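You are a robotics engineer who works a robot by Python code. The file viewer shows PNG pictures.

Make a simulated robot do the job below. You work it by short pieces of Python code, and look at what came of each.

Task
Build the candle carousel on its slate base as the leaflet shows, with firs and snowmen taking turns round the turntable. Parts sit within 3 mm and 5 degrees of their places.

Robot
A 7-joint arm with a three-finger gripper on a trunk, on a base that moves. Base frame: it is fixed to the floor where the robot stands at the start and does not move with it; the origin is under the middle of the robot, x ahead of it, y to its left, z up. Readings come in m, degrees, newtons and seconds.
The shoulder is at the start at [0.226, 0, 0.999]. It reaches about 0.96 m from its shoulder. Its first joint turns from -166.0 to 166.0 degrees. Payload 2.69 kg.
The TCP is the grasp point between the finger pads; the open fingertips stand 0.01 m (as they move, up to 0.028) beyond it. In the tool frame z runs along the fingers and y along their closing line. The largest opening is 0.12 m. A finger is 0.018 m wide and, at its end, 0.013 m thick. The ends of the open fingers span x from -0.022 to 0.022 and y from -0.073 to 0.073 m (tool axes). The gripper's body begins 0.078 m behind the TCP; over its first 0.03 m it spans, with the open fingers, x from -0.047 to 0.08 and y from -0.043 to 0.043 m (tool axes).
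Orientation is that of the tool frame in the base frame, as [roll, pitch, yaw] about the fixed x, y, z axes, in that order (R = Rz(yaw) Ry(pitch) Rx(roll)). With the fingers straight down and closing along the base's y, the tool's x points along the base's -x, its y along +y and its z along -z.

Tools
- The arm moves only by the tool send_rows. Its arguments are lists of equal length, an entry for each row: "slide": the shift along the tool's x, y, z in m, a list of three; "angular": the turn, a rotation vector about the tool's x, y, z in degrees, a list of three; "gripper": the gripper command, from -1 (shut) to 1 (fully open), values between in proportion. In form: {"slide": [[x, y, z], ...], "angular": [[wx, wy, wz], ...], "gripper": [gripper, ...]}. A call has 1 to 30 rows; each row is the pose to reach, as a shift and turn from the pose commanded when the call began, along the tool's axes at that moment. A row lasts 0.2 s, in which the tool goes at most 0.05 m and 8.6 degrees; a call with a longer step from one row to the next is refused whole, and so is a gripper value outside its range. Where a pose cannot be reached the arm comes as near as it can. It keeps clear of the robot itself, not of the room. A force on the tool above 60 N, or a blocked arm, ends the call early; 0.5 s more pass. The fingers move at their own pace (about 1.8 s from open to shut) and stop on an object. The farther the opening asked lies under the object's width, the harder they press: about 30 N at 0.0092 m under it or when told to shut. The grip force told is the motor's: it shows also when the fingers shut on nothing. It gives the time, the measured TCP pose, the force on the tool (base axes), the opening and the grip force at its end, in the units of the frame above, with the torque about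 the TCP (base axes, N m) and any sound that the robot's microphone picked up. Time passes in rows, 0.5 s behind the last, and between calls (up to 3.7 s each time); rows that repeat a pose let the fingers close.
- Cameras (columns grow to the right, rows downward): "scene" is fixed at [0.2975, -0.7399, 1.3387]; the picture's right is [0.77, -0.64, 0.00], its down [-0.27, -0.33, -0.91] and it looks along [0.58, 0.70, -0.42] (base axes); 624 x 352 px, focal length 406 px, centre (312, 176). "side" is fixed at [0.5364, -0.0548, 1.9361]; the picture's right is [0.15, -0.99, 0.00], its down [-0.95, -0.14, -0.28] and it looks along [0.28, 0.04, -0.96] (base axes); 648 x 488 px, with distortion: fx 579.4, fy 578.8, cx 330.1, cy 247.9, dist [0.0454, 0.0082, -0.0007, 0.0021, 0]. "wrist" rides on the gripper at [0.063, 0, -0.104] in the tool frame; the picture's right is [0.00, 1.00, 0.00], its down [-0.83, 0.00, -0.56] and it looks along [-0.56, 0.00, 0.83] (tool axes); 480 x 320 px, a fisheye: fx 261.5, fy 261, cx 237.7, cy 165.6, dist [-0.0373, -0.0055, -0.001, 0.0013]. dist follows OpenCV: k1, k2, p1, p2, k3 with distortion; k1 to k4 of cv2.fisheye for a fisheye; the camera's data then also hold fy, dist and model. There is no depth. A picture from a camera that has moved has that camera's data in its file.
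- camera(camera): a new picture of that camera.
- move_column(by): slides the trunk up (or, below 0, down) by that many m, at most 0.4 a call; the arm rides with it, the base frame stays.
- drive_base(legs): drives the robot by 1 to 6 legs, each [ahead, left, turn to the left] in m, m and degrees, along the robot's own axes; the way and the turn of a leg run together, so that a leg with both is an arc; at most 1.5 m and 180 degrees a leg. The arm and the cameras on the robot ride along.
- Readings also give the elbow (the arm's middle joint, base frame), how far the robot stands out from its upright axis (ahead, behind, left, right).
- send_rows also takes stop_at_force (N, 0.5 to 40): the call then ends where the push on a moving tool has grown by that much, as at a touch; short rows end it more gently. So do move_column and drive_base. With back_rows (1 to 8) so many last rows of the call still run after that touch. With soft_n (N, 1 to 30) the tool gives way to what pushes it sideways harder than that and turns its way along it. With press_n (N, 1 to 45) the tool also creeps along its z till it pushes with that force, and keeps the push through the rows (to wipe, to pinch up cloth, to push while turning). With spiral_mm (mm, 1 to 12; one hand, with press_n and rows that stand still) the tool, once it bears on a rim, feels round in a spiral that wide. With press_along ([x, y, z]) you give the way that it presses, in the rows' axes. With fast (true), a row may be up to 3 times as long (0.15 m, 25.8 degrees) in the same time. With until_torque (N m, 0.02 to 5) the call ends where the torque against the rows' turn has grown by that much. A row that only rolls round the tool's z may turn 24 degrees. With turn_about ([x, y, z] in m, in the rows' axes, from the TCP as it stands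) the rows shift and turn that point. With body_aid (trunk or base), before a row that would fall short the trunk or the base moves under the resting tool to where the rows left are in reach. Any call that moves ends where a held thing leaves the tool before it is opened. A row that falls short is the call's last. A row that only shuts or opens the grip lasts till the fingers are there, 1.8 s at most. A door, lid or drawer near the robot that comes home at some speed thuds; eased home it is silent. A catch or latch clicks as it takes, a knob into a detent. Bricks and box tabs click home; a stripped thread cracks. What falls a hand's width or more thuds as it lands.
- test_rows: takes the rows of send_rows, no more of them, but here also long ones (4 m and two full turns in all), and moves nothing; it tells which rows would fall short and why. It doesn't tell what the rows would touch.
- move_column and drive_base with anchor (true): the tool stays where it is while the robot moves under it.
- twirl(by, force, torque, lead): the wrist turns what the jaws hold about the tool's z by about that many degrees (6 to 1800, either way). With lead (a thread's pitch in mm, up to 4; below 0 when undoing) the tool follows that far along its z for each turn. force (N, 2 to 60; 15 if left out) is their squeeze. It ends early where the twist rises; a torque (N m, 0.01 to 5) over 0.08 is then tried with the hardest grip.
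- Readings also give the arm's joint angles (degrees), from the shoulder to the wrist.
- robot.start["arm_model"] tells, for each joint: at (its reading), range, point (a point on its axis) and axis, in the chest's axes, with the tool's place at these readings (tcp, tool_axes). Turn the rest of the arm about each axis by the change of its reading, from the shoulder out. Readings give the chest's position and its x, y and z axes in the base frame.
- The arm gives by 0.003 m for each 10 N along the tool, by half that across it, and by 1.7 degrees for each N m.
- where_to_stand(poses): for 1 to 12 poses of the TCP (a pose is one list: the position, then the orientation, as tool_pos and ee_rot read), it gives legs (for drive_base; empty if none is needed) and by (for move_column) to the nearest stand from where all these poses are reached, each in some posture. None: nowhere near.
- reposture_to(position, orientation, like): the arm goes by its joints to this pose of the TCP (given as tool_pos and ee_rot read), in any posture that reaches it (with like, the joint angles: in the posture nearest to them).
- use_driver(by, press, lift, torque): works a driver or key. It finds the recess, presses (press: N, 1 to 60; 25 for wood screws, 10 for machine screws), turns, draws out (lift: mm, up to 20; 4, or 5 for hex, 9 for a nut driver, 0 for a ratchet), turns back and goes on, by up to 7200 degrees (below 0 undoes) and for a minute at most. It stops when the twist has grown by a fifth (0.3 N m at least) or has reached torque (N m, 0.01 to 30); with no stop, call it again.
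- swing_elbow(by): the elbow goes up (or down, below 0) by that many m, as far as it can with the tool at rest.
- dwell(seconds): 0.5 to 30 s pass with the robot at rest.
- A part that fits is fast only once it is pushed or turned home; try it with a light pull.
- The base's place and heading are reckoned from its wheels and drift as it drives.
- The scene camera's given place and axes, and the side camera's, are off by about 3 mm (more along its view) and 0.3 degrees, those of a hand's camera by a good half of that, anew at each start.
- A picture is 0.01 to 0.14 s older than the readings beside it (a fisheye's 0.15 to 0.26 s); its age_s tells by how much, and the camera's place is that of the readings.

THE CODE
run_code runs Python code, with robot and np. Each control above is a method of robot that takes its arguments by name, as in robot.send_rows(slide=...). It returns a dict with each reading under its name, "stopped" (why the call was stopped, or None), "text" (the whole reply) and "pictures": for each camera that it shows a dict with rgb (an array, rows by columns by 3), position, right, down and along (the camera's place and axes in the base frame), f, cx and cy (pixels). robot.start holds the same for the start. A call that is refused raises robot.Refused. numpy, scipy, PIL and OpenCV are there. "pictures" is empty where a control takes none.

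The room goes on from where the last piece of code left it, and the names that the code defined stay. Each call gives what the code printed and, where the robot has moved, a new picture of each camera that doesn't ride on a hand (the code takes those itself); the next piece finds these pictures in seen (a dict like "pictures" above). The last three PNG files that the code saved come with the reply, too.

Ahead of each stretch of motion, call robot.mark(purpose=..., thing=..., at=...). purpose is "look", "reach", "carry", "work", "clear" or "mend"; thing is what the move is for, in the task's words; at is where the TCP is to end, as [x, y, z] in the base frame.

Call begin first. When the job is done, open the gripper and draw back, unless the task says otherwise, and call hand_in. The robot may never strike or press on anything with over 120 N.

Request:
begin()

```text
The code runs in /workdir/runs/start0.
clock: 0.0
tool_pos: [0.5581, 0.2743, 1.0002]
ee_rot: [-180.0, 0.0, 180.0]
contact_force: [-0.8, 0.4, 0.4]
moment: [0.0, 0.0, -0.01]
finger_gap: 0.1201
grip_force: 0.0
joint angles: [-94.6, 104.2, 64.5, 105.7, -111.8, -109.6, -18.1]
elbow: [0.2318, 0.348, 1.1]
trunk travel left (down, up): [-0.576, 0.037]
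robot x, y, heading: [-0.0008, -0.0028, -0.1]
stands out: [0.605, 0.306, 0.415, 0.306]
chest position: [0.1262, -0.0003, 0.9989]
chest axes: [[1.0, 0.0, 0.0], [0.0, 1.0, 0.0], [0.0, 0.0, 1.0]]
at 0 s; pictures: scene, side
```

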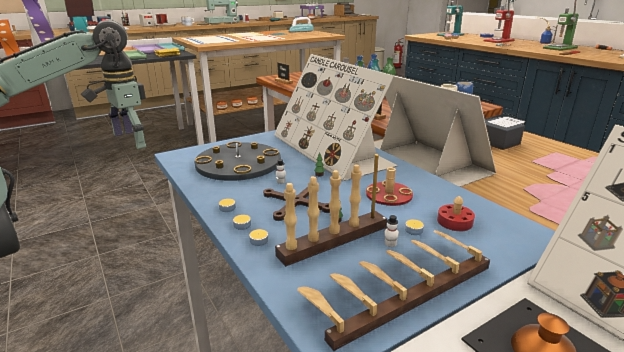

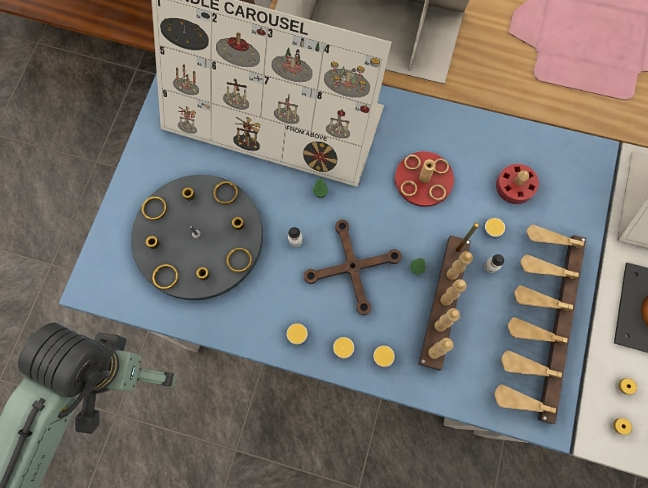

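```python
from PIL import Image
import cv2, os
print(robot.start.keys())
for k,v in robot.start.items():
    if k!='pictures' and k!='text': print(k,v)
for k,v in robot.start['pictures'].items():
    print(k,{a:b for a,b in v.items() if a!='rgb'})
P0=robot.start['pictures']
def up(img,box=None,s=3,name='a.png'):
    im=Image.fromarray(img)
    if box: im=im.crop(box)
    im=im.resize((im.width*s,im.height*s),Image.LANCZOS)
    im.save(name)
up(P0['side']['rgb'],(140,0,400,200),6,'a.png')
up(P0['scene']['rgb'],(260,40,410,190),8,'b.png')
up(P0['side']['rgb'],(110,130,620,440),3,'c.png')
```

```text
dict_keys(['stopped', 'text', 'clock', 'tool_pos', 'ee_rot', 'contact_force', 'moment', 'finger_gap', 'grip_force', 'joint angles', 'elbow', 'trunk travel left (down, up)', 'robot x, y, heading', 'stands out', 'chest position', 'chest axes', 'pictures', 'arm_model'])
stopped None
clock 0.0
tool_pos [0.5581, 0.2743, 1.0002]
ee_rot [-180.0, 0.0, 180.0]
contact_force [-0.8, 0.4, 0.4]
moment [0.0, 0.0, -0.01]
finger_gap 0.1201
grip_force 0.0
joint angles [-94.6, 104.2, 64.5, 105.7, -111.8, -109.6, -18.1]
elbow [0.2318, 0.348, 1.1]
trunk travel left (down, up) [-0.576, 0.037]
robot x, y, heading [-0.0008, -0.0028, -0.1]
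stands out [0.605, 0.306, 0.415, 0.306]
chest position [0.1262, -0.0003, 0.9989]
chest axes [[1.0, 0.0, 0.0], [0.0, 1.0, 0.0], [0.0, 0.0, 1.0]]
arm_model {'at': [-94.62, 104.21, 64.5, 105.68, -111.75, -109.6, -18.1], 'range': [[-164.0, 164.0], [-66.0, 124.0], [-147.0, 147.0], [2.0, 147.0], [-164.0, 164.0], [-115.0, 115.0], [-172.0, 172.0]], 'point': [[0.1, 0.0, 0.1], [0.1, 0.0, 0.0], [0.0916, 0.1044, 0.0265], [0.1039, 0.3467, 0.1031], [0.2131, 0.3455, 0.1541], [0.4323, 0.2739, 0.2362], [0.4323, 0.2739, 0.1662]], 'axis': [[0.0, 0.0, -1.0], [0.9967, 0.0806, 0.0], [-0.0782, 0.9662, 0.2455], [0.4112, 0.2555, -0.875], [0.8955, -0.2924, 0.3355], [-0.3104, -0.9506, 0.0], [0.0, 0.0, -1.0]], 'slides': [False, False, False, False, False, False, False], 'tcp': [0.4323, 0.2739, 0.0008], 'tool_axes': [[-1.0, -0.0002, 0.0], [-0.0002, 1.0, 0.0], [0.0, 0.0, -1.0]]}
scene {'position': array([ 0.2975, -0.7399,  1.3387]), 'right': array([ 0.7708, -0.6371,  0.    ]), 'down': array([-0.2702, -0.3269, -0.9056]), 'along': array([ 0.5769,  0.6981, -0.4241]), 'f': 405.7, 'cx': 312.0, 'cy': 176.0, 'age_s': 0.091}
wrist {'position': array([0.4944, 0.2744, 1.1036]), 'right': array([-5.4e-03,  1.0e+00,  5.0e-04]), 'down': array([0.832 , 0.0042, 0.5547]), 'along': array([ 0.5547,  0.0034, -0.832 ]), 'f': 261.5, 'cx': 237.7, 'cy': 165.6, 'fy': 261.0, 'dist': array([-0.0373, -0.0055, -0.001 ,  0.0013]), 'model': 'fisheye', 'age_s': 0.209}
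side {'position': array([ 0.5364, -0.0548,  1.9361]), 'right': array([ 0.1485, -0.9889,  0.    ]), 'down': array([-0.9479, -0.1423, -0.2849]), 'along': array([ 0.2818,  0.0423, -0.9585]), 'f': 579.4, 'cx': 330.1, 'cy': 247.9, 'fy': 578.8, 'dist': array([ 0.0454,  0.0082, -0.0007,  0.0021,  0.    ]), 'model': 'radial', 'age_s': 0.098}
at 0 s; pictures: a.png, b.png, c.png
```

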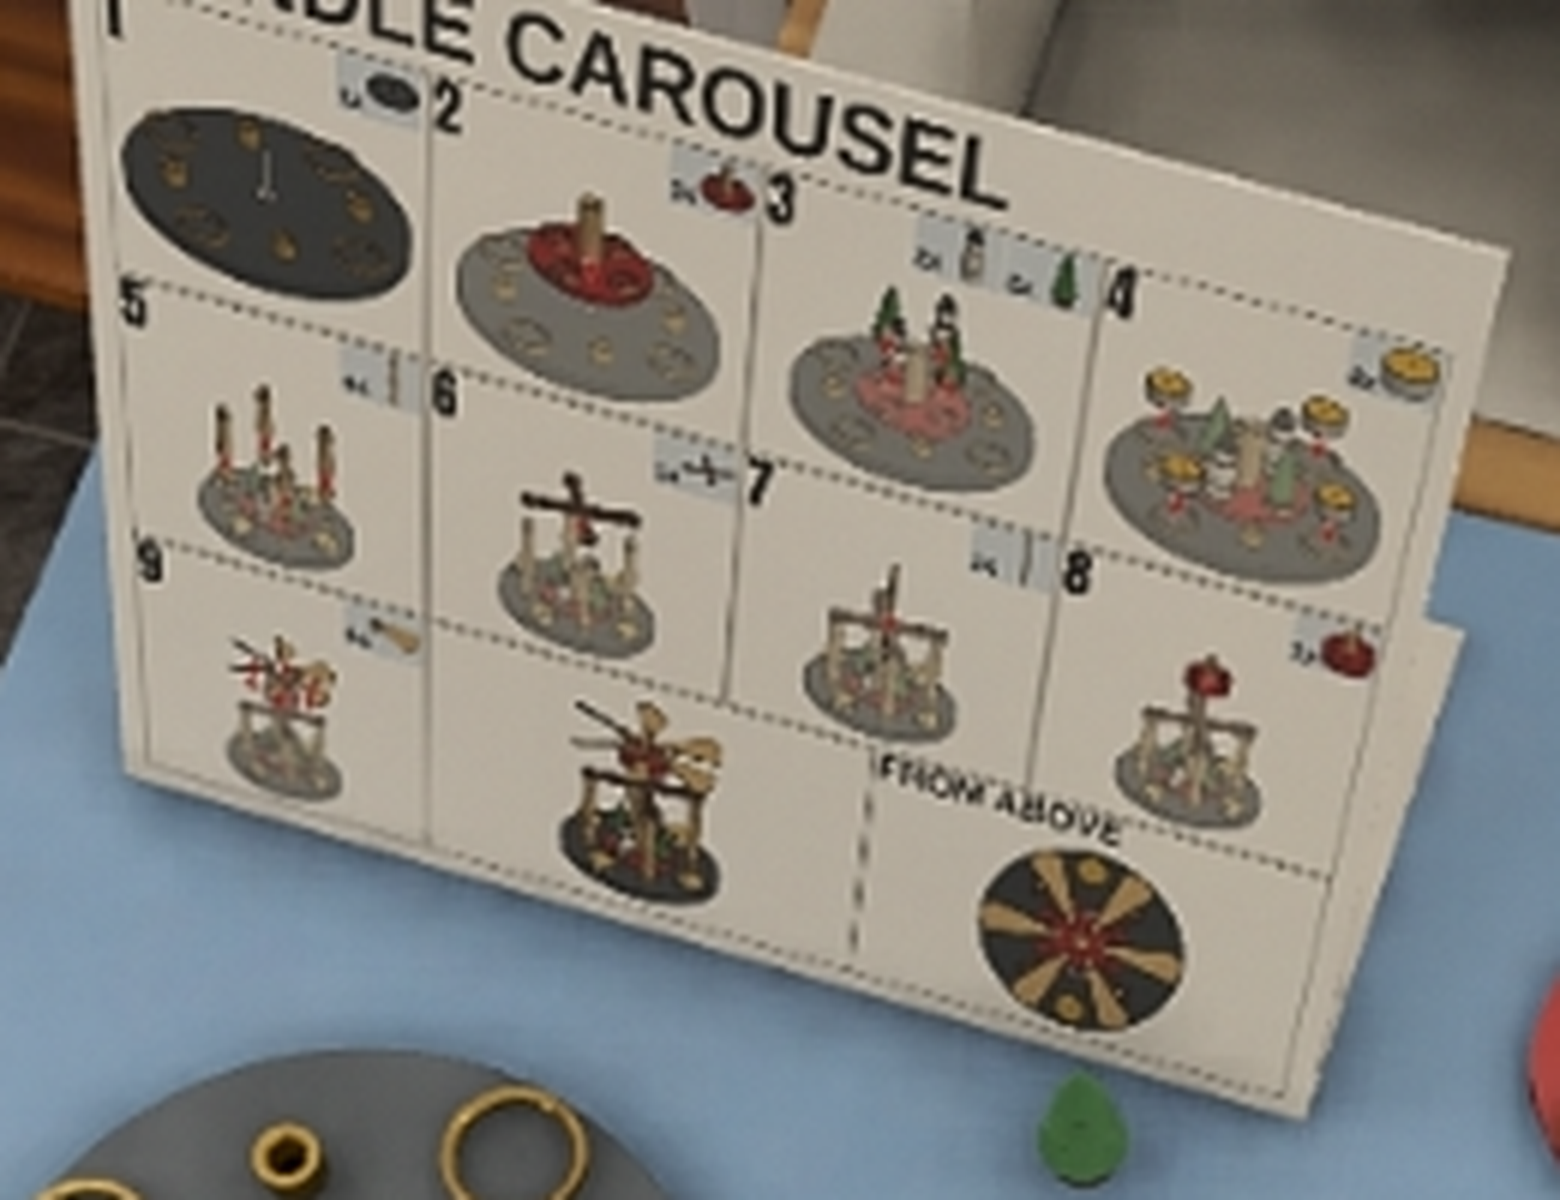

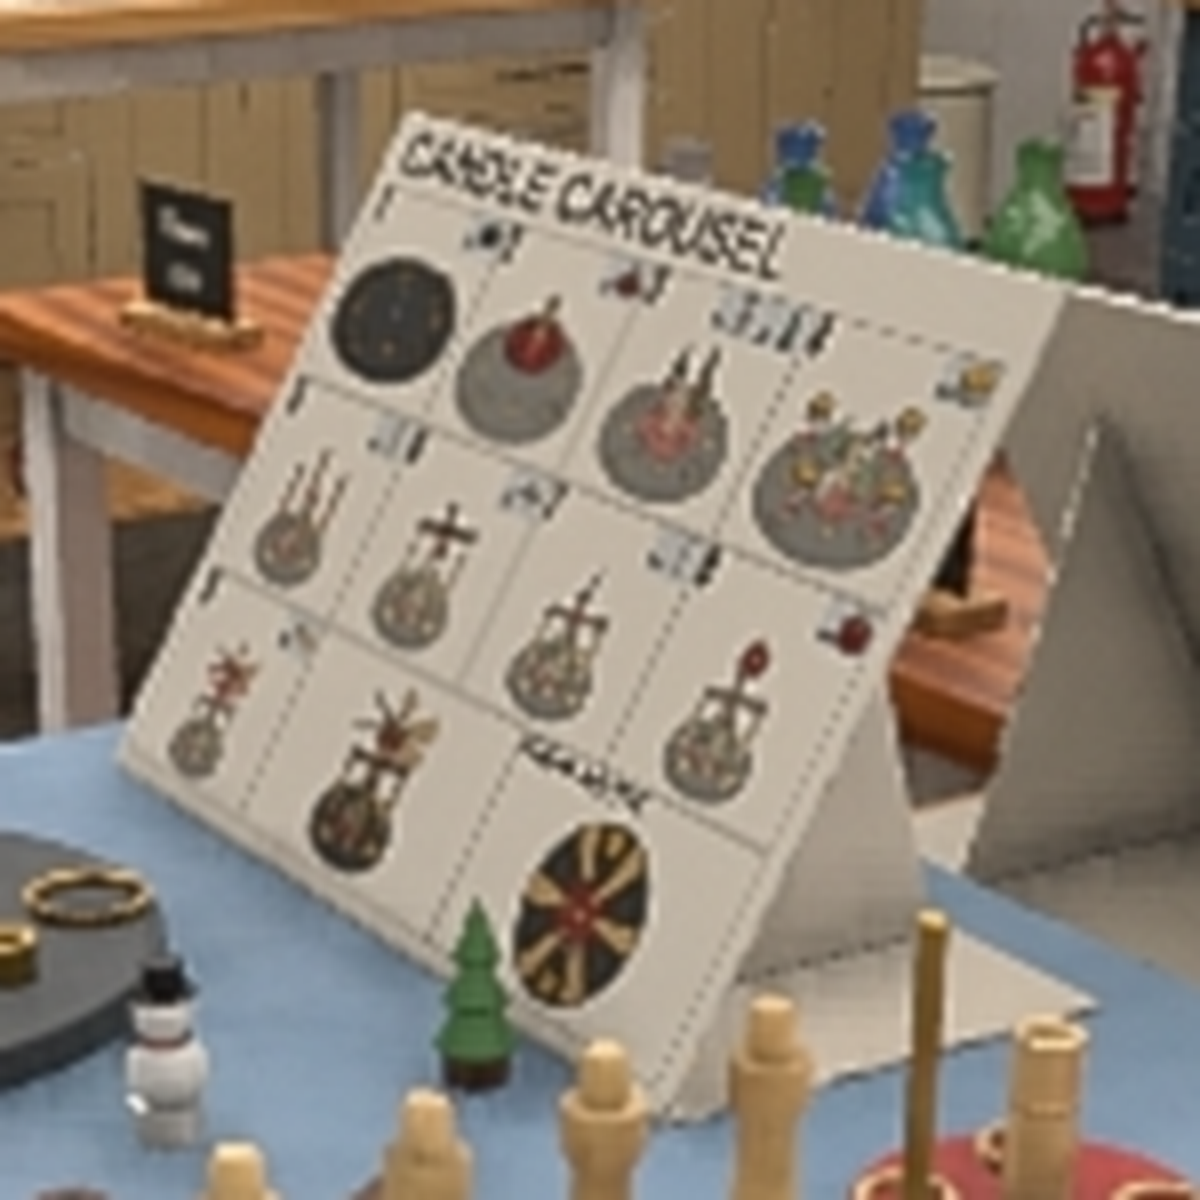

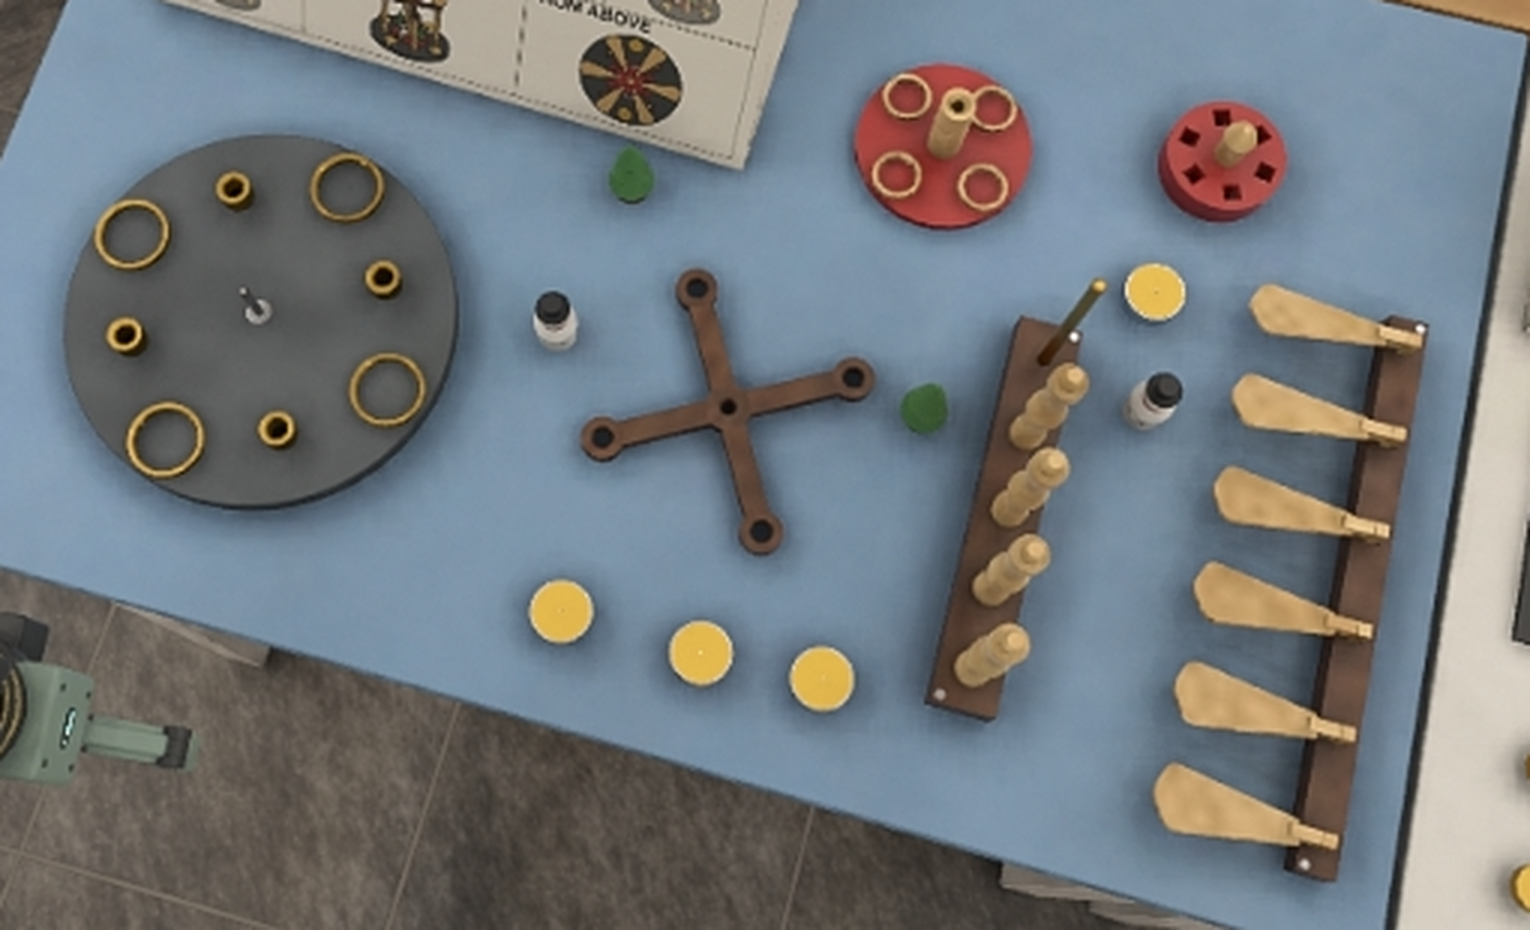

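```python
up(P0['scene']['rgb'],(180,130,400,270),7,'a.png')
up(P0['scene']['rgb'],(280,150,500,352),6,'b.png')
up(P0['wrist']['rgb'],None,3,'c.png')
```

```text
at 0 s; pictures: a.png, b.png, c.png
```

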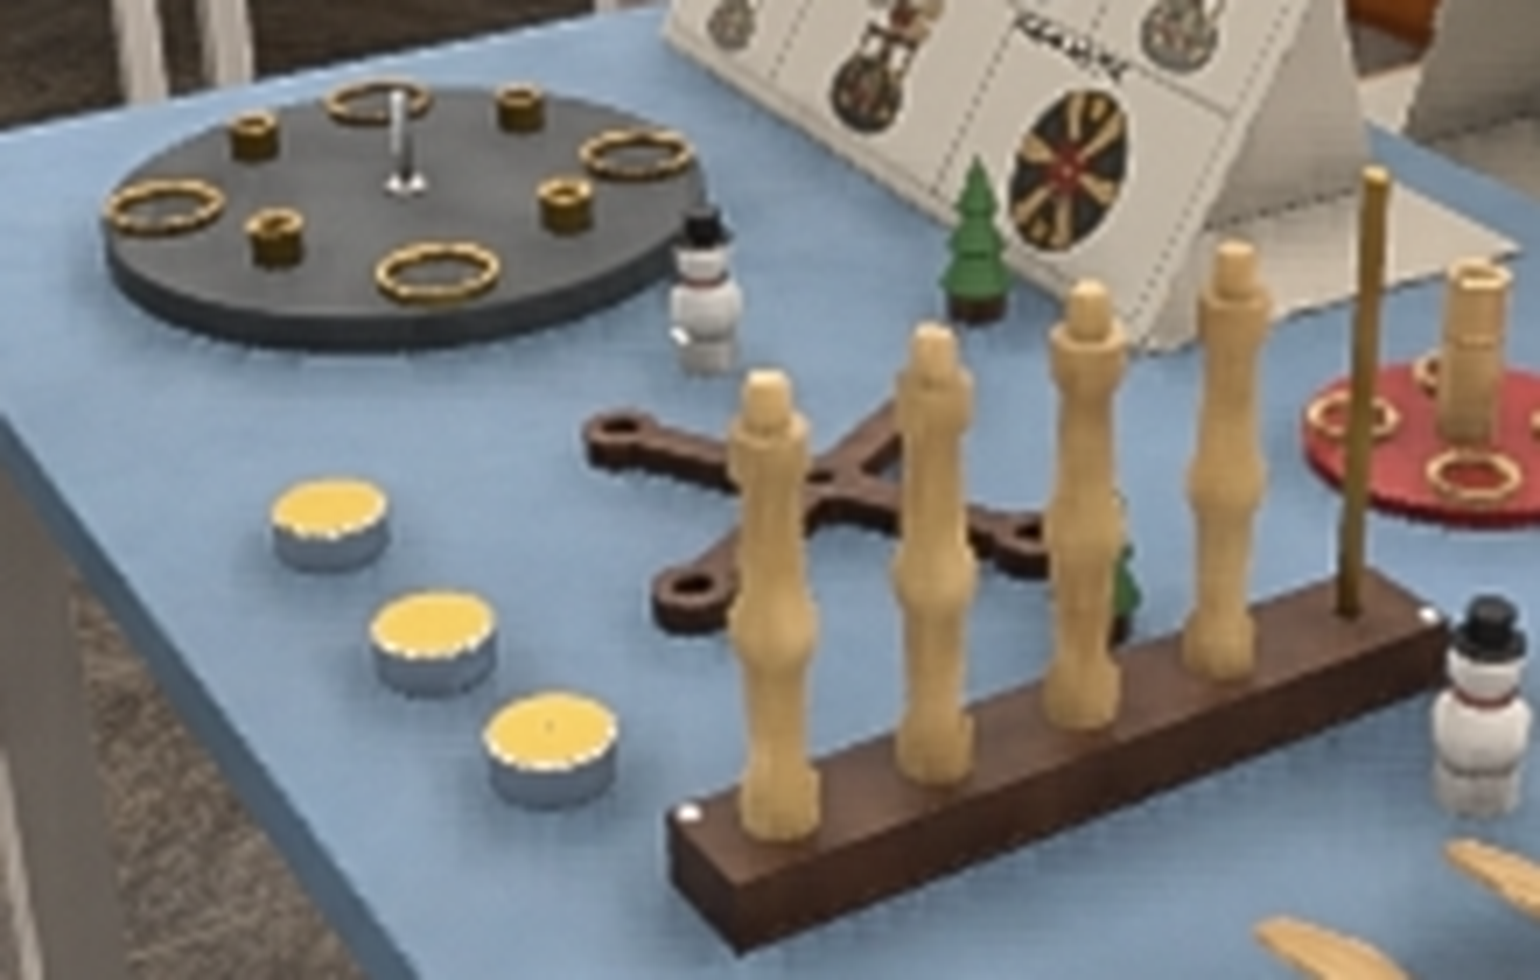

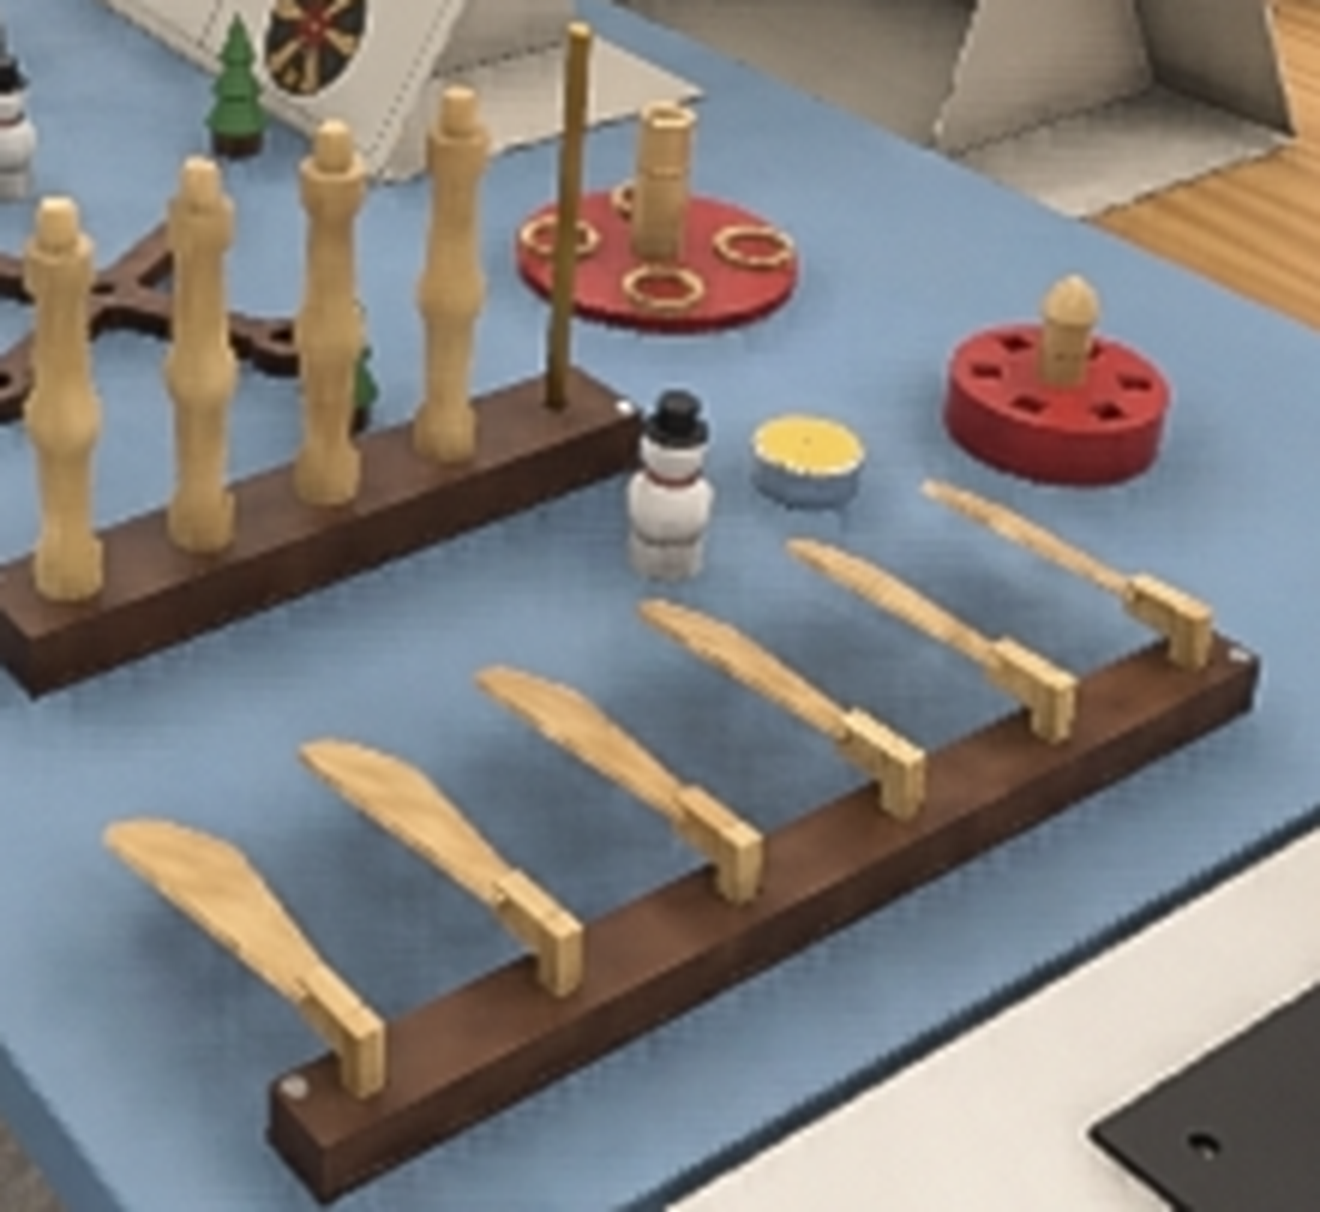

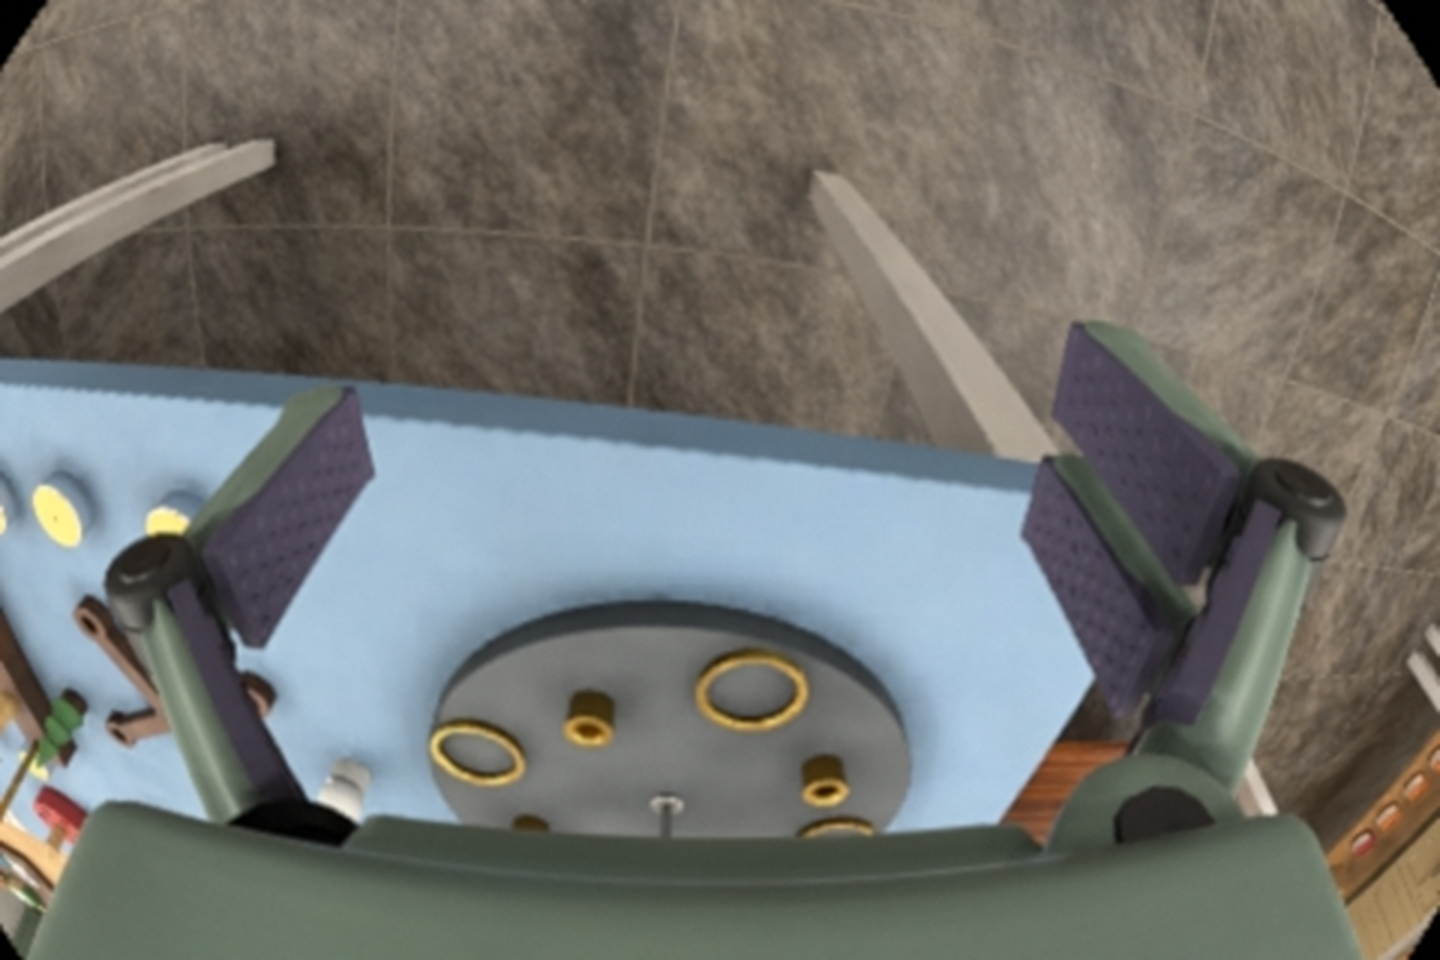

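```python
from scipy.spatial.transform import Rotation as Rot
from scipy.optimize import least_squares
np.set_printoptions(precision=4,suppress=True,linewidth=160)
def camR(p):
    R=np.array([p['right'],p['down'],p['along']],float).T
    U,_,Vt=np.linalg.svd(R); return U@Vt
def proj(p,P):
    P=np.atleast_2d(np.array(P,float)); Q=(P-p['position'])@camR(p)
    fx=p['f']; fy=p.get('fy',fx); m=p.get('model')
    if m=='fisheye':
        r=np.hypot(Q[:,0],Q[:,1]); th=np.arctan2(r,Q[:,2]); k=p['dist']
        td=th*(1+k[0]*th**2+k[1]*th**4+k[2]*th**6+k[3]*th**8); s=td/np.maximum(r,1e-12)
        x=Q[:,0]*s;y=Q[:,1]*s
    else:
        x=Q[:,0]/Q[:,2];y=Q[:,1]/Q[:,2]
        if m=='radial':
            k1,k2,p1,p2,k3=p['dist']; r2=x*x+y*y; c=1+k1*r2+k2*r2**2+k3*r2**3
            x,y=x*c+2*p1*x*y+p2*(r2+2*x*x), y*c+p1*(r2+2*y*y)+2*p2*x*y
    return np.c_[fx*x+p['cx'],fy*y+p['cy']]
def ray(p,uv):
    uv=np.atleast_2d(np.array(uv,float)); fx=p['f']; fy=p.get('fy',fx); m=p.get('model')
    x=(uv[:,0]-p['cx'])/fx;y=(uv[:,1]-p['cy'])/fy
    if m=='fisheye':
        td=np.hypot(x,y); th=td.copy(); k=p['dist']
        for i in range(20): th=td/(1+k[0]*th**2+k[1]*th**4+k[2]*th**6+k[3]*th**8)
        s=np.sin(th)/np.maximum(td,1e-12); d=np.c_[x*s,y*s,np.cos(th)]
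    else:
        if m=='radial':
            k1,k2,p1,p2,k3=p['dist']; x0,y0=x.copy(),y.copy()
            for i in range(20):
                r2=x*x+y*y; c=1+k1*r2+k2*r2**2+k3*r2**3
                x,y=(x0-2*p1*x*y-p2*(r2+2*x*x))/c,(y0-p1*(r2+2*y*y)-2*p2*x*y)/c
        d=np.c_[x,y,np.ones_like(x)]; d/=np.linalg.norm(d,axis=1)[:,None]
    return d@camR(p).T
def onz(p,uv,z):
    d=ray(p,uv); t=(z-p['position'][2])/d[:,2]; return np.squeeze(p['position']+d*t[:,None])
def tri(obs):
    A=np.zeros((3,3));b=np.zeros(3)
    for p,uv in obs:
        d=ray(p,uv)[0]; M=np.eye(3)-np.outer(d,d); A+=M;b+=M@p['position']
    X=np.linalg.solve(A,b)
    return X,[np.round(proj(p,X)[0]-uv,1) for p,uv in obs]
sd=lambda X,Y:np.array([110+X/3-.5,130+Y/3-.5])
sa=lambda X,Y:np.array([180+X/7-.5,130+Y/7-.5])
sb=lambda X,Y:np.array([280+X/6-.5,150+Y/6-.5])
wr=lambda X,Y:np.array([X/3-.5,Y/3-.5])
F={'pinbase':(sd(257,311),sa(405,183),wr(667,804)),
'pintop':(sd(244,291),sa(398,94),None),
'sockN':(sd(277,428),sa(275,222),wr(589,731)),
'sockL':(sd(125,334),sa(253,123),wr(826,790)),
'sockF':(sd(233,188),sa(520,95),None),
'sockR':(sd(383,278),sa(566,190),None),
'ringNL':(sd(165,439),sa(164,205),wr(752,691)),
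'ringNR':(sd(387,389),sa(437,270),wr(477,753)),
'ringFR':(sd(347,187),sa(637,153),None),
'ringFL':(sd(132,234),sa(377,100),None),
'cand1':(sd(561,611),sa(329,506),None),
'cand2':(sd(701,653),sa(433,622),wr(57,516)),
'cand3':(sd(822,678),sa(551,728),None),
'cand4':(sd(1155,292),sb(808,442),None),
'snow1':(sd(553,305),sa(703,213),None),
'snow2':(sd(1165,386),sb(678,402),None),
'fir1':(sd(633,147),sa(977,155),None),
'pil1':(sd(1014,637),sa(768,378),None),
'pil2':(sd(1034,548),sa(935,331),None),
'pil3':(sd(1054,461),sa(1090,287),None),
'pil4':(sd(1074,377),sa(1237,247),None),
'shaft':(sd(1100,286),sa(1376,173),None),
'shaftb':(sd(1045,360),sa(1349,612),None),
'tt_top':(sd(959,105),sb(668,114),None),
'tt_r1':(sd(896,174),sb(559,237),None),
'tt_r2':(sd(983,187),sb(663,287),None),
'tt_r3':(sd(993,107),sb(755,246),None),
'hubtop':(sd(1243,130),sb(1073,277),None),
'hubh1':(sd(1232,191),sb(1029,404),None),
'hubh2':(sd(1265,172),sb(1106,411),None),
'hubh3':(sd(1197,173),sb(986,371),None),
'scr1':(sd(939,694),sa(689,813),None),
'scr2':(sd(1074,337),sa(1428,614),None),
'scr3':(sd(1304,864),sb(293,1087),None),
'scr4':(sd(1420,328),sb(1240,654),None),
'crossL':(sd(603,437),sa(620,425),None),
'crossN':(sd(761,531),sa(692,584),None),
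'crossC':(sd(728,406),sa(820,476),None),
'crossR':(sd(854,378),sa(1027,531),None),
}
X0={}
for k,(a,b,c) in F.items():
    o=[(P0['side'],a),(P0['scene'],b)]
    X,e=tri(o); X0[k]=X
    s=''
    if c is not None: s=str(tri(o+[(P0['wrist'],c)]))+str(proj(P0['wrist'],X)-c)
    print(k,X,e,s)
```

```text
pinbase [0.8336 0.25   0.8879] [array([-0.6,  0.8]), array([ 0.6, -0.1])] (array([0.8339, 0.2524, 0.8824]), [array([-1.1,  1.4]), array([0.5, 1.3]), array([0.1, 3.1])])[[-1.6353  5.8294]]
pintop [0.8334 0.249  0.928 ] [array([-0.6,  0.9]), array([ 0.7, -0.1])] 
sockN [0.7578 0.2179 0.9011] [array([-0.6,  0.9]), array([ 0.7, -0.1])] (array([0.7581, 0.2213, 0.8954]), [array([-1.7,  1.2]), array([0.4, 1.4]), array([-0.8,  3.3])])[[-3.9285  6.4262]]
sockL [0.8031 0.324  0.9003] [array([-0.6,  0.8]), array([ 0.6, -0.1])] (array([0.8037, 0.3278, 0.8945]), [array([-1.6,  1.1]), array([0.4, 1.3]), array([-0.5,  3. ])])[[-2.8196  6.0581]]
sockF [0.9087 0.2787 0.901 ] [array([-0.5,  0.6]), array([ 0.5, -0.1])] 
sockR [0.8634 0.1724 0.9014] [array([-0.4,  0.6]), array([ 0.5, -0.1])] 
ringNL [0.7431 0.2876 0.8898] [array([-0.6,  0.9]), array([ 0.7, -0.1])] (array([0.7429, 0.2908, 0.8845]), [array([-1.5,  1.4]), array([0.4, 1.3]), array([-0.5,  3.5])])[[-3.0195  6.7247]]
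ringNR [0.7949 0.1584 0.8903] [array([-0.6,  0.8]), array([ 0.7, -0.2])] (array([0.7951, 0.161 , 0.8844]), [array([-1.4,  1.3]), array([0.4, 1.5]), array([-0.3,  3.4])])[[-2.8572  6.3575]]
ringFR [0.9237 0.2098 0.891 ] [array([-0.6,  0.8]), array([ 0.6, -0.2])] 
ringFL [0.8715 0.3391 0.8902] [array([-0.6,  0.9]), array([ 0.7, -0.1])] 
cand1 [0.6756 0.0287 0.8823] [array([-0.5,  0.8]), array([ 0.7, -0.2])] 
cand2 [ 0.6635 -0.0587  0.8825] [array([-0.4,  0.7]), array([ 0.6, -0.1])] (array([ 0.6631, -0.0567,  0.8771]), [array([-1.6,  1. ]), array([0.2, 1.7]), array([-0.8,  2.9])])[[-3.225   5.1458]]
cand3 [ 0.6595 -0.1322  0.8824] [array([-0.5,  0.7]), array([ 0.7, -0.2])] 
cand4 [ 0.9329 -0.3113  0.8844] [array([-0.2,  0.2]), array([ 0.3, -0.1])] 
snow1 [0.8526 0.0604 0.9306] [array([-0.4,  0.5]), array([ 0.5, -0.1])] 
snow2 [ 0.8578 -0.3106  0.9288] [array([-0.1,  0.1]), array([ 0.2, -0.1])] 
fir1 [0.9593 0.0281 0.9369] [array([-0.7,  0.8]), array([ 0.7, -0.2])] 
pil1 [ 0.6789 -0.2178  1.0223] [array([-0.7,  0.9]), array([ 1. , -0.3])] 
pil2 [ 0.7277 -0.2242  1.023 ] [array([-0.5,  0.6]), array([ 0.6, -0.2])] 
pil3 [ 0.7764 -0.2306  1.0238] [array([-0.4,  0.4]), array([ 0.5, -0.2])] 
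pil4 [ 0.8249 -0.2374  1.0242] [array([-0.2,  0.2]), array([ 0.3, -0.1])] 
shaft [ 0.8741 -0.2442  1.0361] [array([-0.6,  0.6]), array([ 0.6, -0.2])] 
shaftb [ 0.875  -0.2451  0.8914] [array([-0.4,  0.4]), array([ 0.5, -0.2])] 
tt_top [ 1.0178 -0.1693  0.9382] [array([-0.2,  0.2]), array([ 0.2, -0.1])] 
tt_r1 [ 0.9908 -0.1404  0.88  ] [array([-0.4,  0.4]), array([ 0.4, -0.1])] 
tt_r2 [ 0.99   -0.1972  0.8801] [array([-0.4,  0.4]), array([ 0.4, -0.1])] 
tt_r3 [ 1.0471 -0.1978  0.8802] [array([-0.5,  0.5]), array([ 0.5, -0.2])] 
hubtop [ 1.0301 -0.3462  0.9314] [array([ 0., -0.]), array([-0.,  0.])] 
hubh1 [ 1.0052 -0.3524  0.8917] [array([-0.5,  0.4]), array([ 0.5, -0.2])] 
hubh2 [ 1.0216 -0.3725  0.8917] [array([-0.4,  0.3]), array([ 0.4, -0.1])] 
hubh3 [ 1.0139 -0.3293  0.8919] [array([-0.7,  0.6]), array([ 0.7, -0.3])] 
scr1 [ 0.66   -0.2012  0.8894] [array([-0.4,  0.7]), array([ 0.7, -0.2])] 
scr2 [ 0.8925 -0.2615  0.8917] [array([-0.4,  0.4]), array([ 0.5, -0.2])] 
scr3 [ 0.5969 -0.4172  0.8848] [array([-0.5,  0.7]), array([ 1. , -0.3])] 
scr4 [ 0.9321 -0.4742  0.8869] [array([-0.4,  0.3]), array([ 0.4, -0.1])] 
crossL [0.7871 0.0211 0.8794] [array([-0.6,  0.8]), array([ 0.7, -0.2])] 
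crossN [ 0.7432 -0.0846  0.8782] [array([-0.5,  0.7]), array([ 0.7, -0.2])] 
crossC [ 0.8189 -0.0535  0.8788] [array([-0.5,  0.7]), array([ 0.6, -0.2])] 
crossR [ 0.848  -0.129   0.8797] [array([-0.8,  1. ]), array([ 1. , -0.3])]
at 0 s; pictures: none, as the robot has not moved
```

```python
S=P0['side']
for nm,uv in {'tblNL':(60,303),'tblNR':(572,453),'tblFR':(619,142),'leafL':(161,128.5),'leafR':(357.5,185.5)}.items(): print(nm,onz(S,uv,0.863))
print('leaf top R',tri([(S,np.array([140+1510/6-.5,252/6-.5])),(P0['scene'],np.array([260+1065/8-.5,40+292/8-.5]))]))
print('leaf foot R',tri([(S,np.array([140+1465/6-.5,630/6-.5])),(P0['scene'],np.array([260+1097/8-.5,40+1003/8-.5]))]))
print('leaf bot R',tri([(S,np.array([140+1307/6-.5,1117/6-.5])),(P0['scene'],np.array([260+662/8-.5,40+1122/8-.5]))]))
print('leaf bot L',tri([(S,np.array([140+126/6-.5,772/6-.5])),(P0['scene'],np.array([260+118/8-.5,40+762/8-.5]))]))
print('legs',onz(P0['wrist'],wr(825,175),0),onz(P0['wrist'],wr(272,150),0))
AM=robot.start['arm_model']
q0=np.array(AM['at']); AP=np.array(AM['point']); AA=np.array(AM['axis']); AA/=np.linalg.norm(AA,axis=1)[:,None]; QR=np.array(AM['range'])
def fk(q,chest):
    R=np.eye(3);t=np.zeros(3);pts=[]
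    for i in range(7):
        pts.append(R@AP[i]+t+chest)
        Ri=Rot.from_rotvec(AA[i]*np.radians(q[i]-q0[i])).as_matrix()
        t=t+R@(AP[i]-Ri@AP[i]); R=R@Ri
    return R@np.array(AM['tcp'])+t+chest, R@np.array(AM['tool_axes']).T, np.array(pts)
def Rdown(yaw,tilt=0):
    # yaw 0 = start orientation (tool x along -x); positive = counter-clockwise from above
    return Rot.from_euler('z',yaw,degrees=True).as_matrix()@np.diag([-1.,1,-1])@Rot.from_euler('y',tilt,degrees=True).as_matrix()
def ik(p,R,chest,qi):
    def f(q):
        a,b,pts=fk(q,chest)
        return np.r_[(a-p)*1000,Rot.from_matrix(b@R.T).as_rotvec()*300,(q-qi)*0.003]
    r=least_squares(f,np.clip(qi,QR[:,0]+.1,QR[:,1]-.1),bounds=(QR[:,0],QR[:,1]))
    return r.x,np.linalg.norm(r.fun[:6])
T={'tt':([1.018,-0.169,0.93],0),'fir1':([0.959,0.028,0.92],0),'cand2':([0.6635,-0.0587,0.897],0),'cand3':([0.66,-0.132,0.897],0),'cand4':([0.933,-0.311,0.897],0),'pil1':([0.679,-0.218,1.01],0),'hub':([1.03,-0.346,0.92],0),'hubup':([1.03,-0.346,1.0],0),'bl1':([0.615,-0.41,0.92],82),'bl6':([0.91,-0.455,0.92],82),'shaftin':([0.834,0.25,1.23],0),'blfar':([0.867,0.276,1.19],-50),'ringFL':([0.8715,0.339,0.93],0),'sockL':([0.803,0.324,1.07],0)}
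for d in [(0.18,-0.07),(0.2,-0.06),(0.22,-0.05)]:
    ch=np.array([0.126+d[0],d[1],1.035]); print(d)
    for k,(p,y) in T.items():
        q,e=ik(np.array(p),Rdown(y),ch,q0); print('  ',k,np.round(q),round(e,2),fk(q,ch)[2][3])
print(robot.where_to_stand(poses=[list(p)+list(Rot.from_matrix(Rdown(y)).as_euler('xyz',degrees=True)) for k,(p,y) in T.items() if k not in('hubup','fir1')])['text'])
```

```text
tblNL [0.6708 0.4749 0.863 ]
tblNR [ 0.5482 -0.4742  0.863 ]
tblFR [ 1.1577 -0.5482  0.863 ]
leafL [1.0528 0.3732 0.863 ]
leafR [ 0.9885 -0.0421  0.863 ]
leaf top R (array([ 1.128 , -0.0631,  1.1309]), [array([-1.2,  1.2]), array([ 0.9, -0.5])])
leaf foot R (array([ 1.1687, -0.0701,  0.8729]), [array([-0.5,  0.5]), array([ 0.4, -0.2])])
leaf bot R (array([ 0.9825, -0.0408,  0.8717]), [array([-0.7,  0.8]), array([ 0.8, -0.3])])
leaf bot L (array([1.0477, 0.3712, 0.8721]), [array([-0.4,  0.5]), array([ 0.4, -0.1])])
legs [0.6823 0.4311 0.    ] [ 0.5846 -0.4095  0.    ]
(0.18, -0.07)
   tt [ -26.  100.   83.   69.  -97. -100.  -44.] 0.0 [0.7398 0.053  1.1007]
   fir1 [-54.  99.  81.  86. -98. -99. -34.] 0.0 [0.6444 0.1956 1.094 ]
   cand2 [ -80.  105.   72.  146. -113.  -87.  -68.] 0.0 [0.4994 0.2636 1.139 ]
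   cand3 [ -65.  111.   74.  146. -115.  -81.  -82.] 0.0 [0.5764 0.2176 1.1733]
   cand4 [-17.  98.  85.  83. -97. -96. -66.] 0.0 [0.7565 0.0017 1.0885]
   pil1 [ -52.  124.   65.  129. -131.  -86.  -83.] 0.0 [0.6113 0.1373 1.2488]
   hub [   1.   99.   85.   45.  -93. -100.  -47.] 0.0 [ 0.7604 -0.1129  1.0935]
   hubup [   7.  105.   84.   32.  -94. -106.  -41.] 0.0 [ 0.7452 -0.1473  1.1342]
   bl1 [ -10.  124.   93.  115. -128.  -72. -172.] 64.22 [ 0.7071 -0.0534  1.2348]
   bl6 [   4.  101.   87.   65.  -99.  -97. -152.] 0.0 [ 0.7552 -0.1317  1.1063]
   shaftin [ -76.  124.   71.   62. -115. -115.    2.] 36.8 [0.5079 0.2057 1.2459]
   blfar [ -67.  124.   82.   49. -113. -115.   60.] 13.91 [0.5534 0.1887 1.2405]
   ringFL [ -76.   98.   81.   69.  -95. -101.    6.] 0.0 [0.5247 0.2669 1.0918]
   sockL [ -83.  108.   71.   73. -103. -113.    5.] 0.0 [0.4781 0.2621 1.1589]
(0.2, -0.06)
   tt [-27. 100.  83.  74. -98. -99. -48.] 0.0 [0.7559 0.0722 1.1025]
   fir1 [-56.  99.  81.  91. -99. -99. -37.] 0.0 [0.6544 0.2138 1.0956]
   cand2 [ -67.   78.   63.  147. -108. -115.  -82.] 12.52 [0.5945 0.2546 0.9758]
   cand3 [ -49.   78.   63.  147. -107. -115.  -99.] 7.0 [0.6808 0.1894 0.9739]
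   cand4 [-17.  98.  85.  86. -98. -96. -70.] 0.0 [0.776  0.0122 1.0907]
   pil1 [ -50.  124.   63.  131. -132.  -86.  -87.] 0.0 [0.6365 0.1412 1.2496]
   hub [ -1.  99.  85.  52. -94. -99. -51.] 0.0 [ 0.7816 -0.0903  1.094 ]
   hubup [   4.  106.   84.   42.  -96. -106.  -47.] 0.0 [ 0.769  -0.1165  1.135 ]
   bl1 [  -7.  124.   94.  114. -129.  -72. -172.] 74.86 [ 0.7277 -0.0564  1.2345]
   bl6 [   5.  102.   88.   68. -100.  -96. -155.] 0.0 [ 0.7743 -0.1228  1.1097]
   shaftin [ -80.  124.   68.   67. -117. -115.   -1.] 35.2 [0.5073 0.2215 1.2472]
   blfar [ -72.  124.   78.   57. -115. -115.   56.] 12.06 [0.5494 0.2095 1.2423]
   ringFL [ -80.   98.   80.   76.  -95. -102.    3.] 0.0 [0.5219 0.2844 1.0903]
   sockL [ -87.  108.   69.   78. -105. -113.    2.] 0.0 [0.4767 0.2769 1.1565]
(0.22, -0.05)
   tt [-29. 100.  83.  80. -99. -99. -52.] 0.0 [0.7723 0.0895 1.1048]
   fir1 [ -58.   99.   81.   96. -100.  -98.  -40.] 0.0 [0.6651 0.2309 1.0977]
   cand2 [ -64.   79.   62.  147. -111. -115.  -85.] 27.44 [0.6289 0.2574 0.981 ]
   cand3 [ -46.   78.   62.  147. -110. -115. -103.] 18.79 [0.7174 0.1823 0.978 ]
   cand4 [-17.  99.  85.  89. -99. -95. -73.] 0.0 [0.7958 0.0214 1.0933]
   pil1 [ -48.  124.   61.  132. -133.  -85.  -92.] 0.0 [0.663  0.1434 1.2504]
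   hub [ -2.  99.  85.  57. -95. -99. -56.] 0.0 [ 0.8021 -0.0717  1.0949]
   hubup [   1.  106.   83.   49.  -98. -105.  -52.] 0.0 [ 0.7905 -0.0936  1.1364]
   bl1 [  -5.  124.   94.  114. -131.  -71. -172.] 85.21 [ 0.7478 -0.0609  1.234 ]
   bl6 [   5.  102.   88.   71. -101.  -96. -159.] 0.0 [ 0.7931 -0.1153  1.1133]
   shaftin [ -84.  124.   66.   72. -119. -115.   -3.] 33.68 [0.5074 0.2356 1.2483]
   blfar [ -77.  124.   75.   63. -116. -115.   53.] 10.36 [0.5471 0.2275 1.2439]
   ringFL [ -84.   98.   79.   82.  -96. -102.    1.] 0.0 [0.5201 0.2999 1.0888]
   sockL [ -90.  107.   67.   84. -106. -113.   -0.] 0.0 [0.4762 0.2903 1.1539]
legs: None
by: None
at 0 s; pictures: scene, side
```

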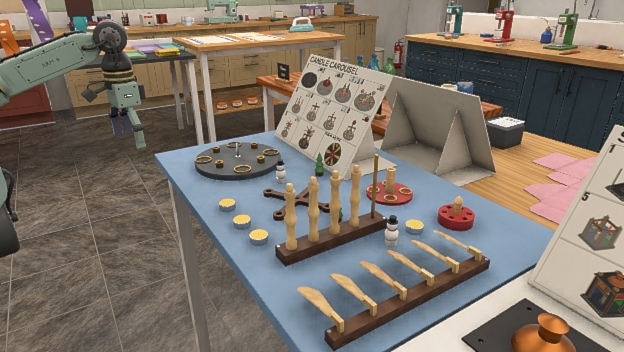

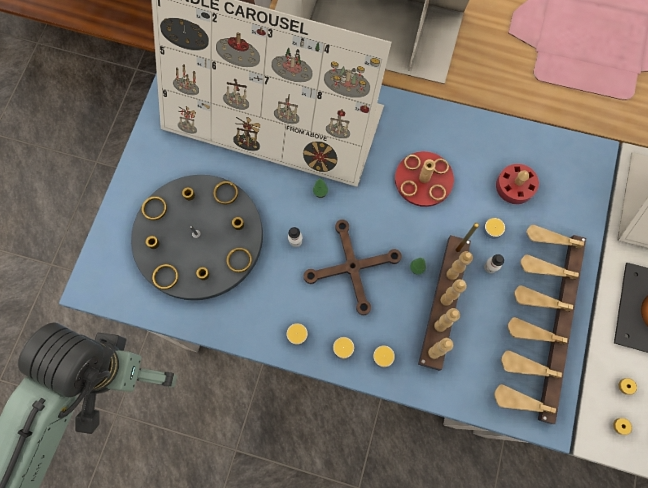

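```python
ch=np.array([0.126+0.18,-0.07,1.035])
for r in (0.35,0.4,0.45,0.5,0.55,0.6):
    out=[]
    for z in np.arange(1.12,1.22,0.01):
        q,e=ik(np.array([0.406+r*0.8,-0.07+r*0.6,z]),Rdown(0),ch,np.array([-76,120,71,62,-115,-112,2.]))
        out.append(round(e,1))
    print(r,out)
def pose6(p,R): return [float(x) for x in list(p)+list(Rot.from_matrix(R).as_euler('xyz',degrees=True))]
T={'tt':([1.018,-0.169,0.93],0),'cand2':([0.6635,-0.0587,0.897],0),'cand3':([0.66,-0.132,0.897],0),'pil1':([0.679,-0.218,1.03],0),'hub':([1.03,-0.346,0.92],0),'hubup':([1.03,-0.346,1.0],0),'bl1':([0.615,-0.41,0.92],-98),'bl6':([0.91,-0.455,0.92],-98),'blfar':([0.867,0.276,1.15],-150),'ringFL':([0.8715,0.339,0.93],0),'sockL':([0.803,0.324,1.07],0)}
print(robot.where_to_stand(poses=[pose6(p,Rdown(y)) for k,(p,y) in T.items()])['text'])
for k,(p,y) in T.items(): print(k,robot.where_to_stand(poses=[pose6(p,Rdown(y)),pose6([1.03,-0.346,1.0],Rdown(0)),pose6([0.834,0.25,1.14],Rdown(0))])['text'].replace('\n',' '))
```

```text
0.35 [np.float64(0.0), np.float64(0.0), np.float64(0.0), np.float64(0.0), np.float64(0.0), np.float64(0.0), np.float64(0.0), np.float64(0.0), np.float64(4.8), np.float64(11.4)]
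0.4 [np.float64(0.0), np.float64(0.0), np.float64(0.0), np.float64(0.0), np.float64(0.0), np.float64(0.0), np.float64(0.0), np.float64(1.4), np.float64(8.0), np.float64(14.6)]
0.45 [np.float64(0.0), np.float64(0.0), np.float64(0.0), np.float64(0.0), np.float64(0.0), np.float64(0.0), np.float64(0.0), np.float64(4.6), np.float64(11.2), np.float64(17.8)]
0.5 [np.float64(0.0), np.float64(0.0), np.float64(0.0), np.float64(0.0), np.float64(0.0), np.float64(0.0), np.float64(1.4), np.float64(8.0), np.float64(14.6), np.float64(21.2)]
0.55 [np.float64(0.0), np.float64(0.0), np.float64(0.0), np.float64(0.0), np.float64(0.0), np.float64(0.0), np.float64(5.1), np.float64(11.7), np.float64(18.3), np.float64(24.9)]
0.6 [np.float64(0.0), np.float64(0.0), np.float64(0.0), np.float64(0.0), np.float64(0.0), np.float64(3.1), np.float64(9.7), np.float64(16.2), np.float64(22.8), np.float64(29.3)]
legs: None
by: None
tt legs: [[0.375, -0.075, 0.0]] by: 0.0
cand2 legs: None by: None
cand3 legs: [[0.45, 0.15, 0.0]] by: 0.0
pil1 legs: [[0.375, -0.075, 0.0]] by: 0.0
hub legs: [[0.375, -0.075, 0.0]] by: 0.0
hubup legs: [[0.375, -0.075, 0.0]] by: 0.0
bl1 legs: [[0.375, -0.075, 0.0]] by: 0.0
bl6 legs: [[0.375, -0.075, 0.0]] by: 0.0
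blfar legs: [[0.375, -0.075, 0.0]] by: 0.0
ringFL legs: [[0.375, -0.075, 0.0]] by: 0.0
sockL legs: [[0.375, -0.075, 0.0]] by: 0.0
at 0 s; pictures: scene, side
```

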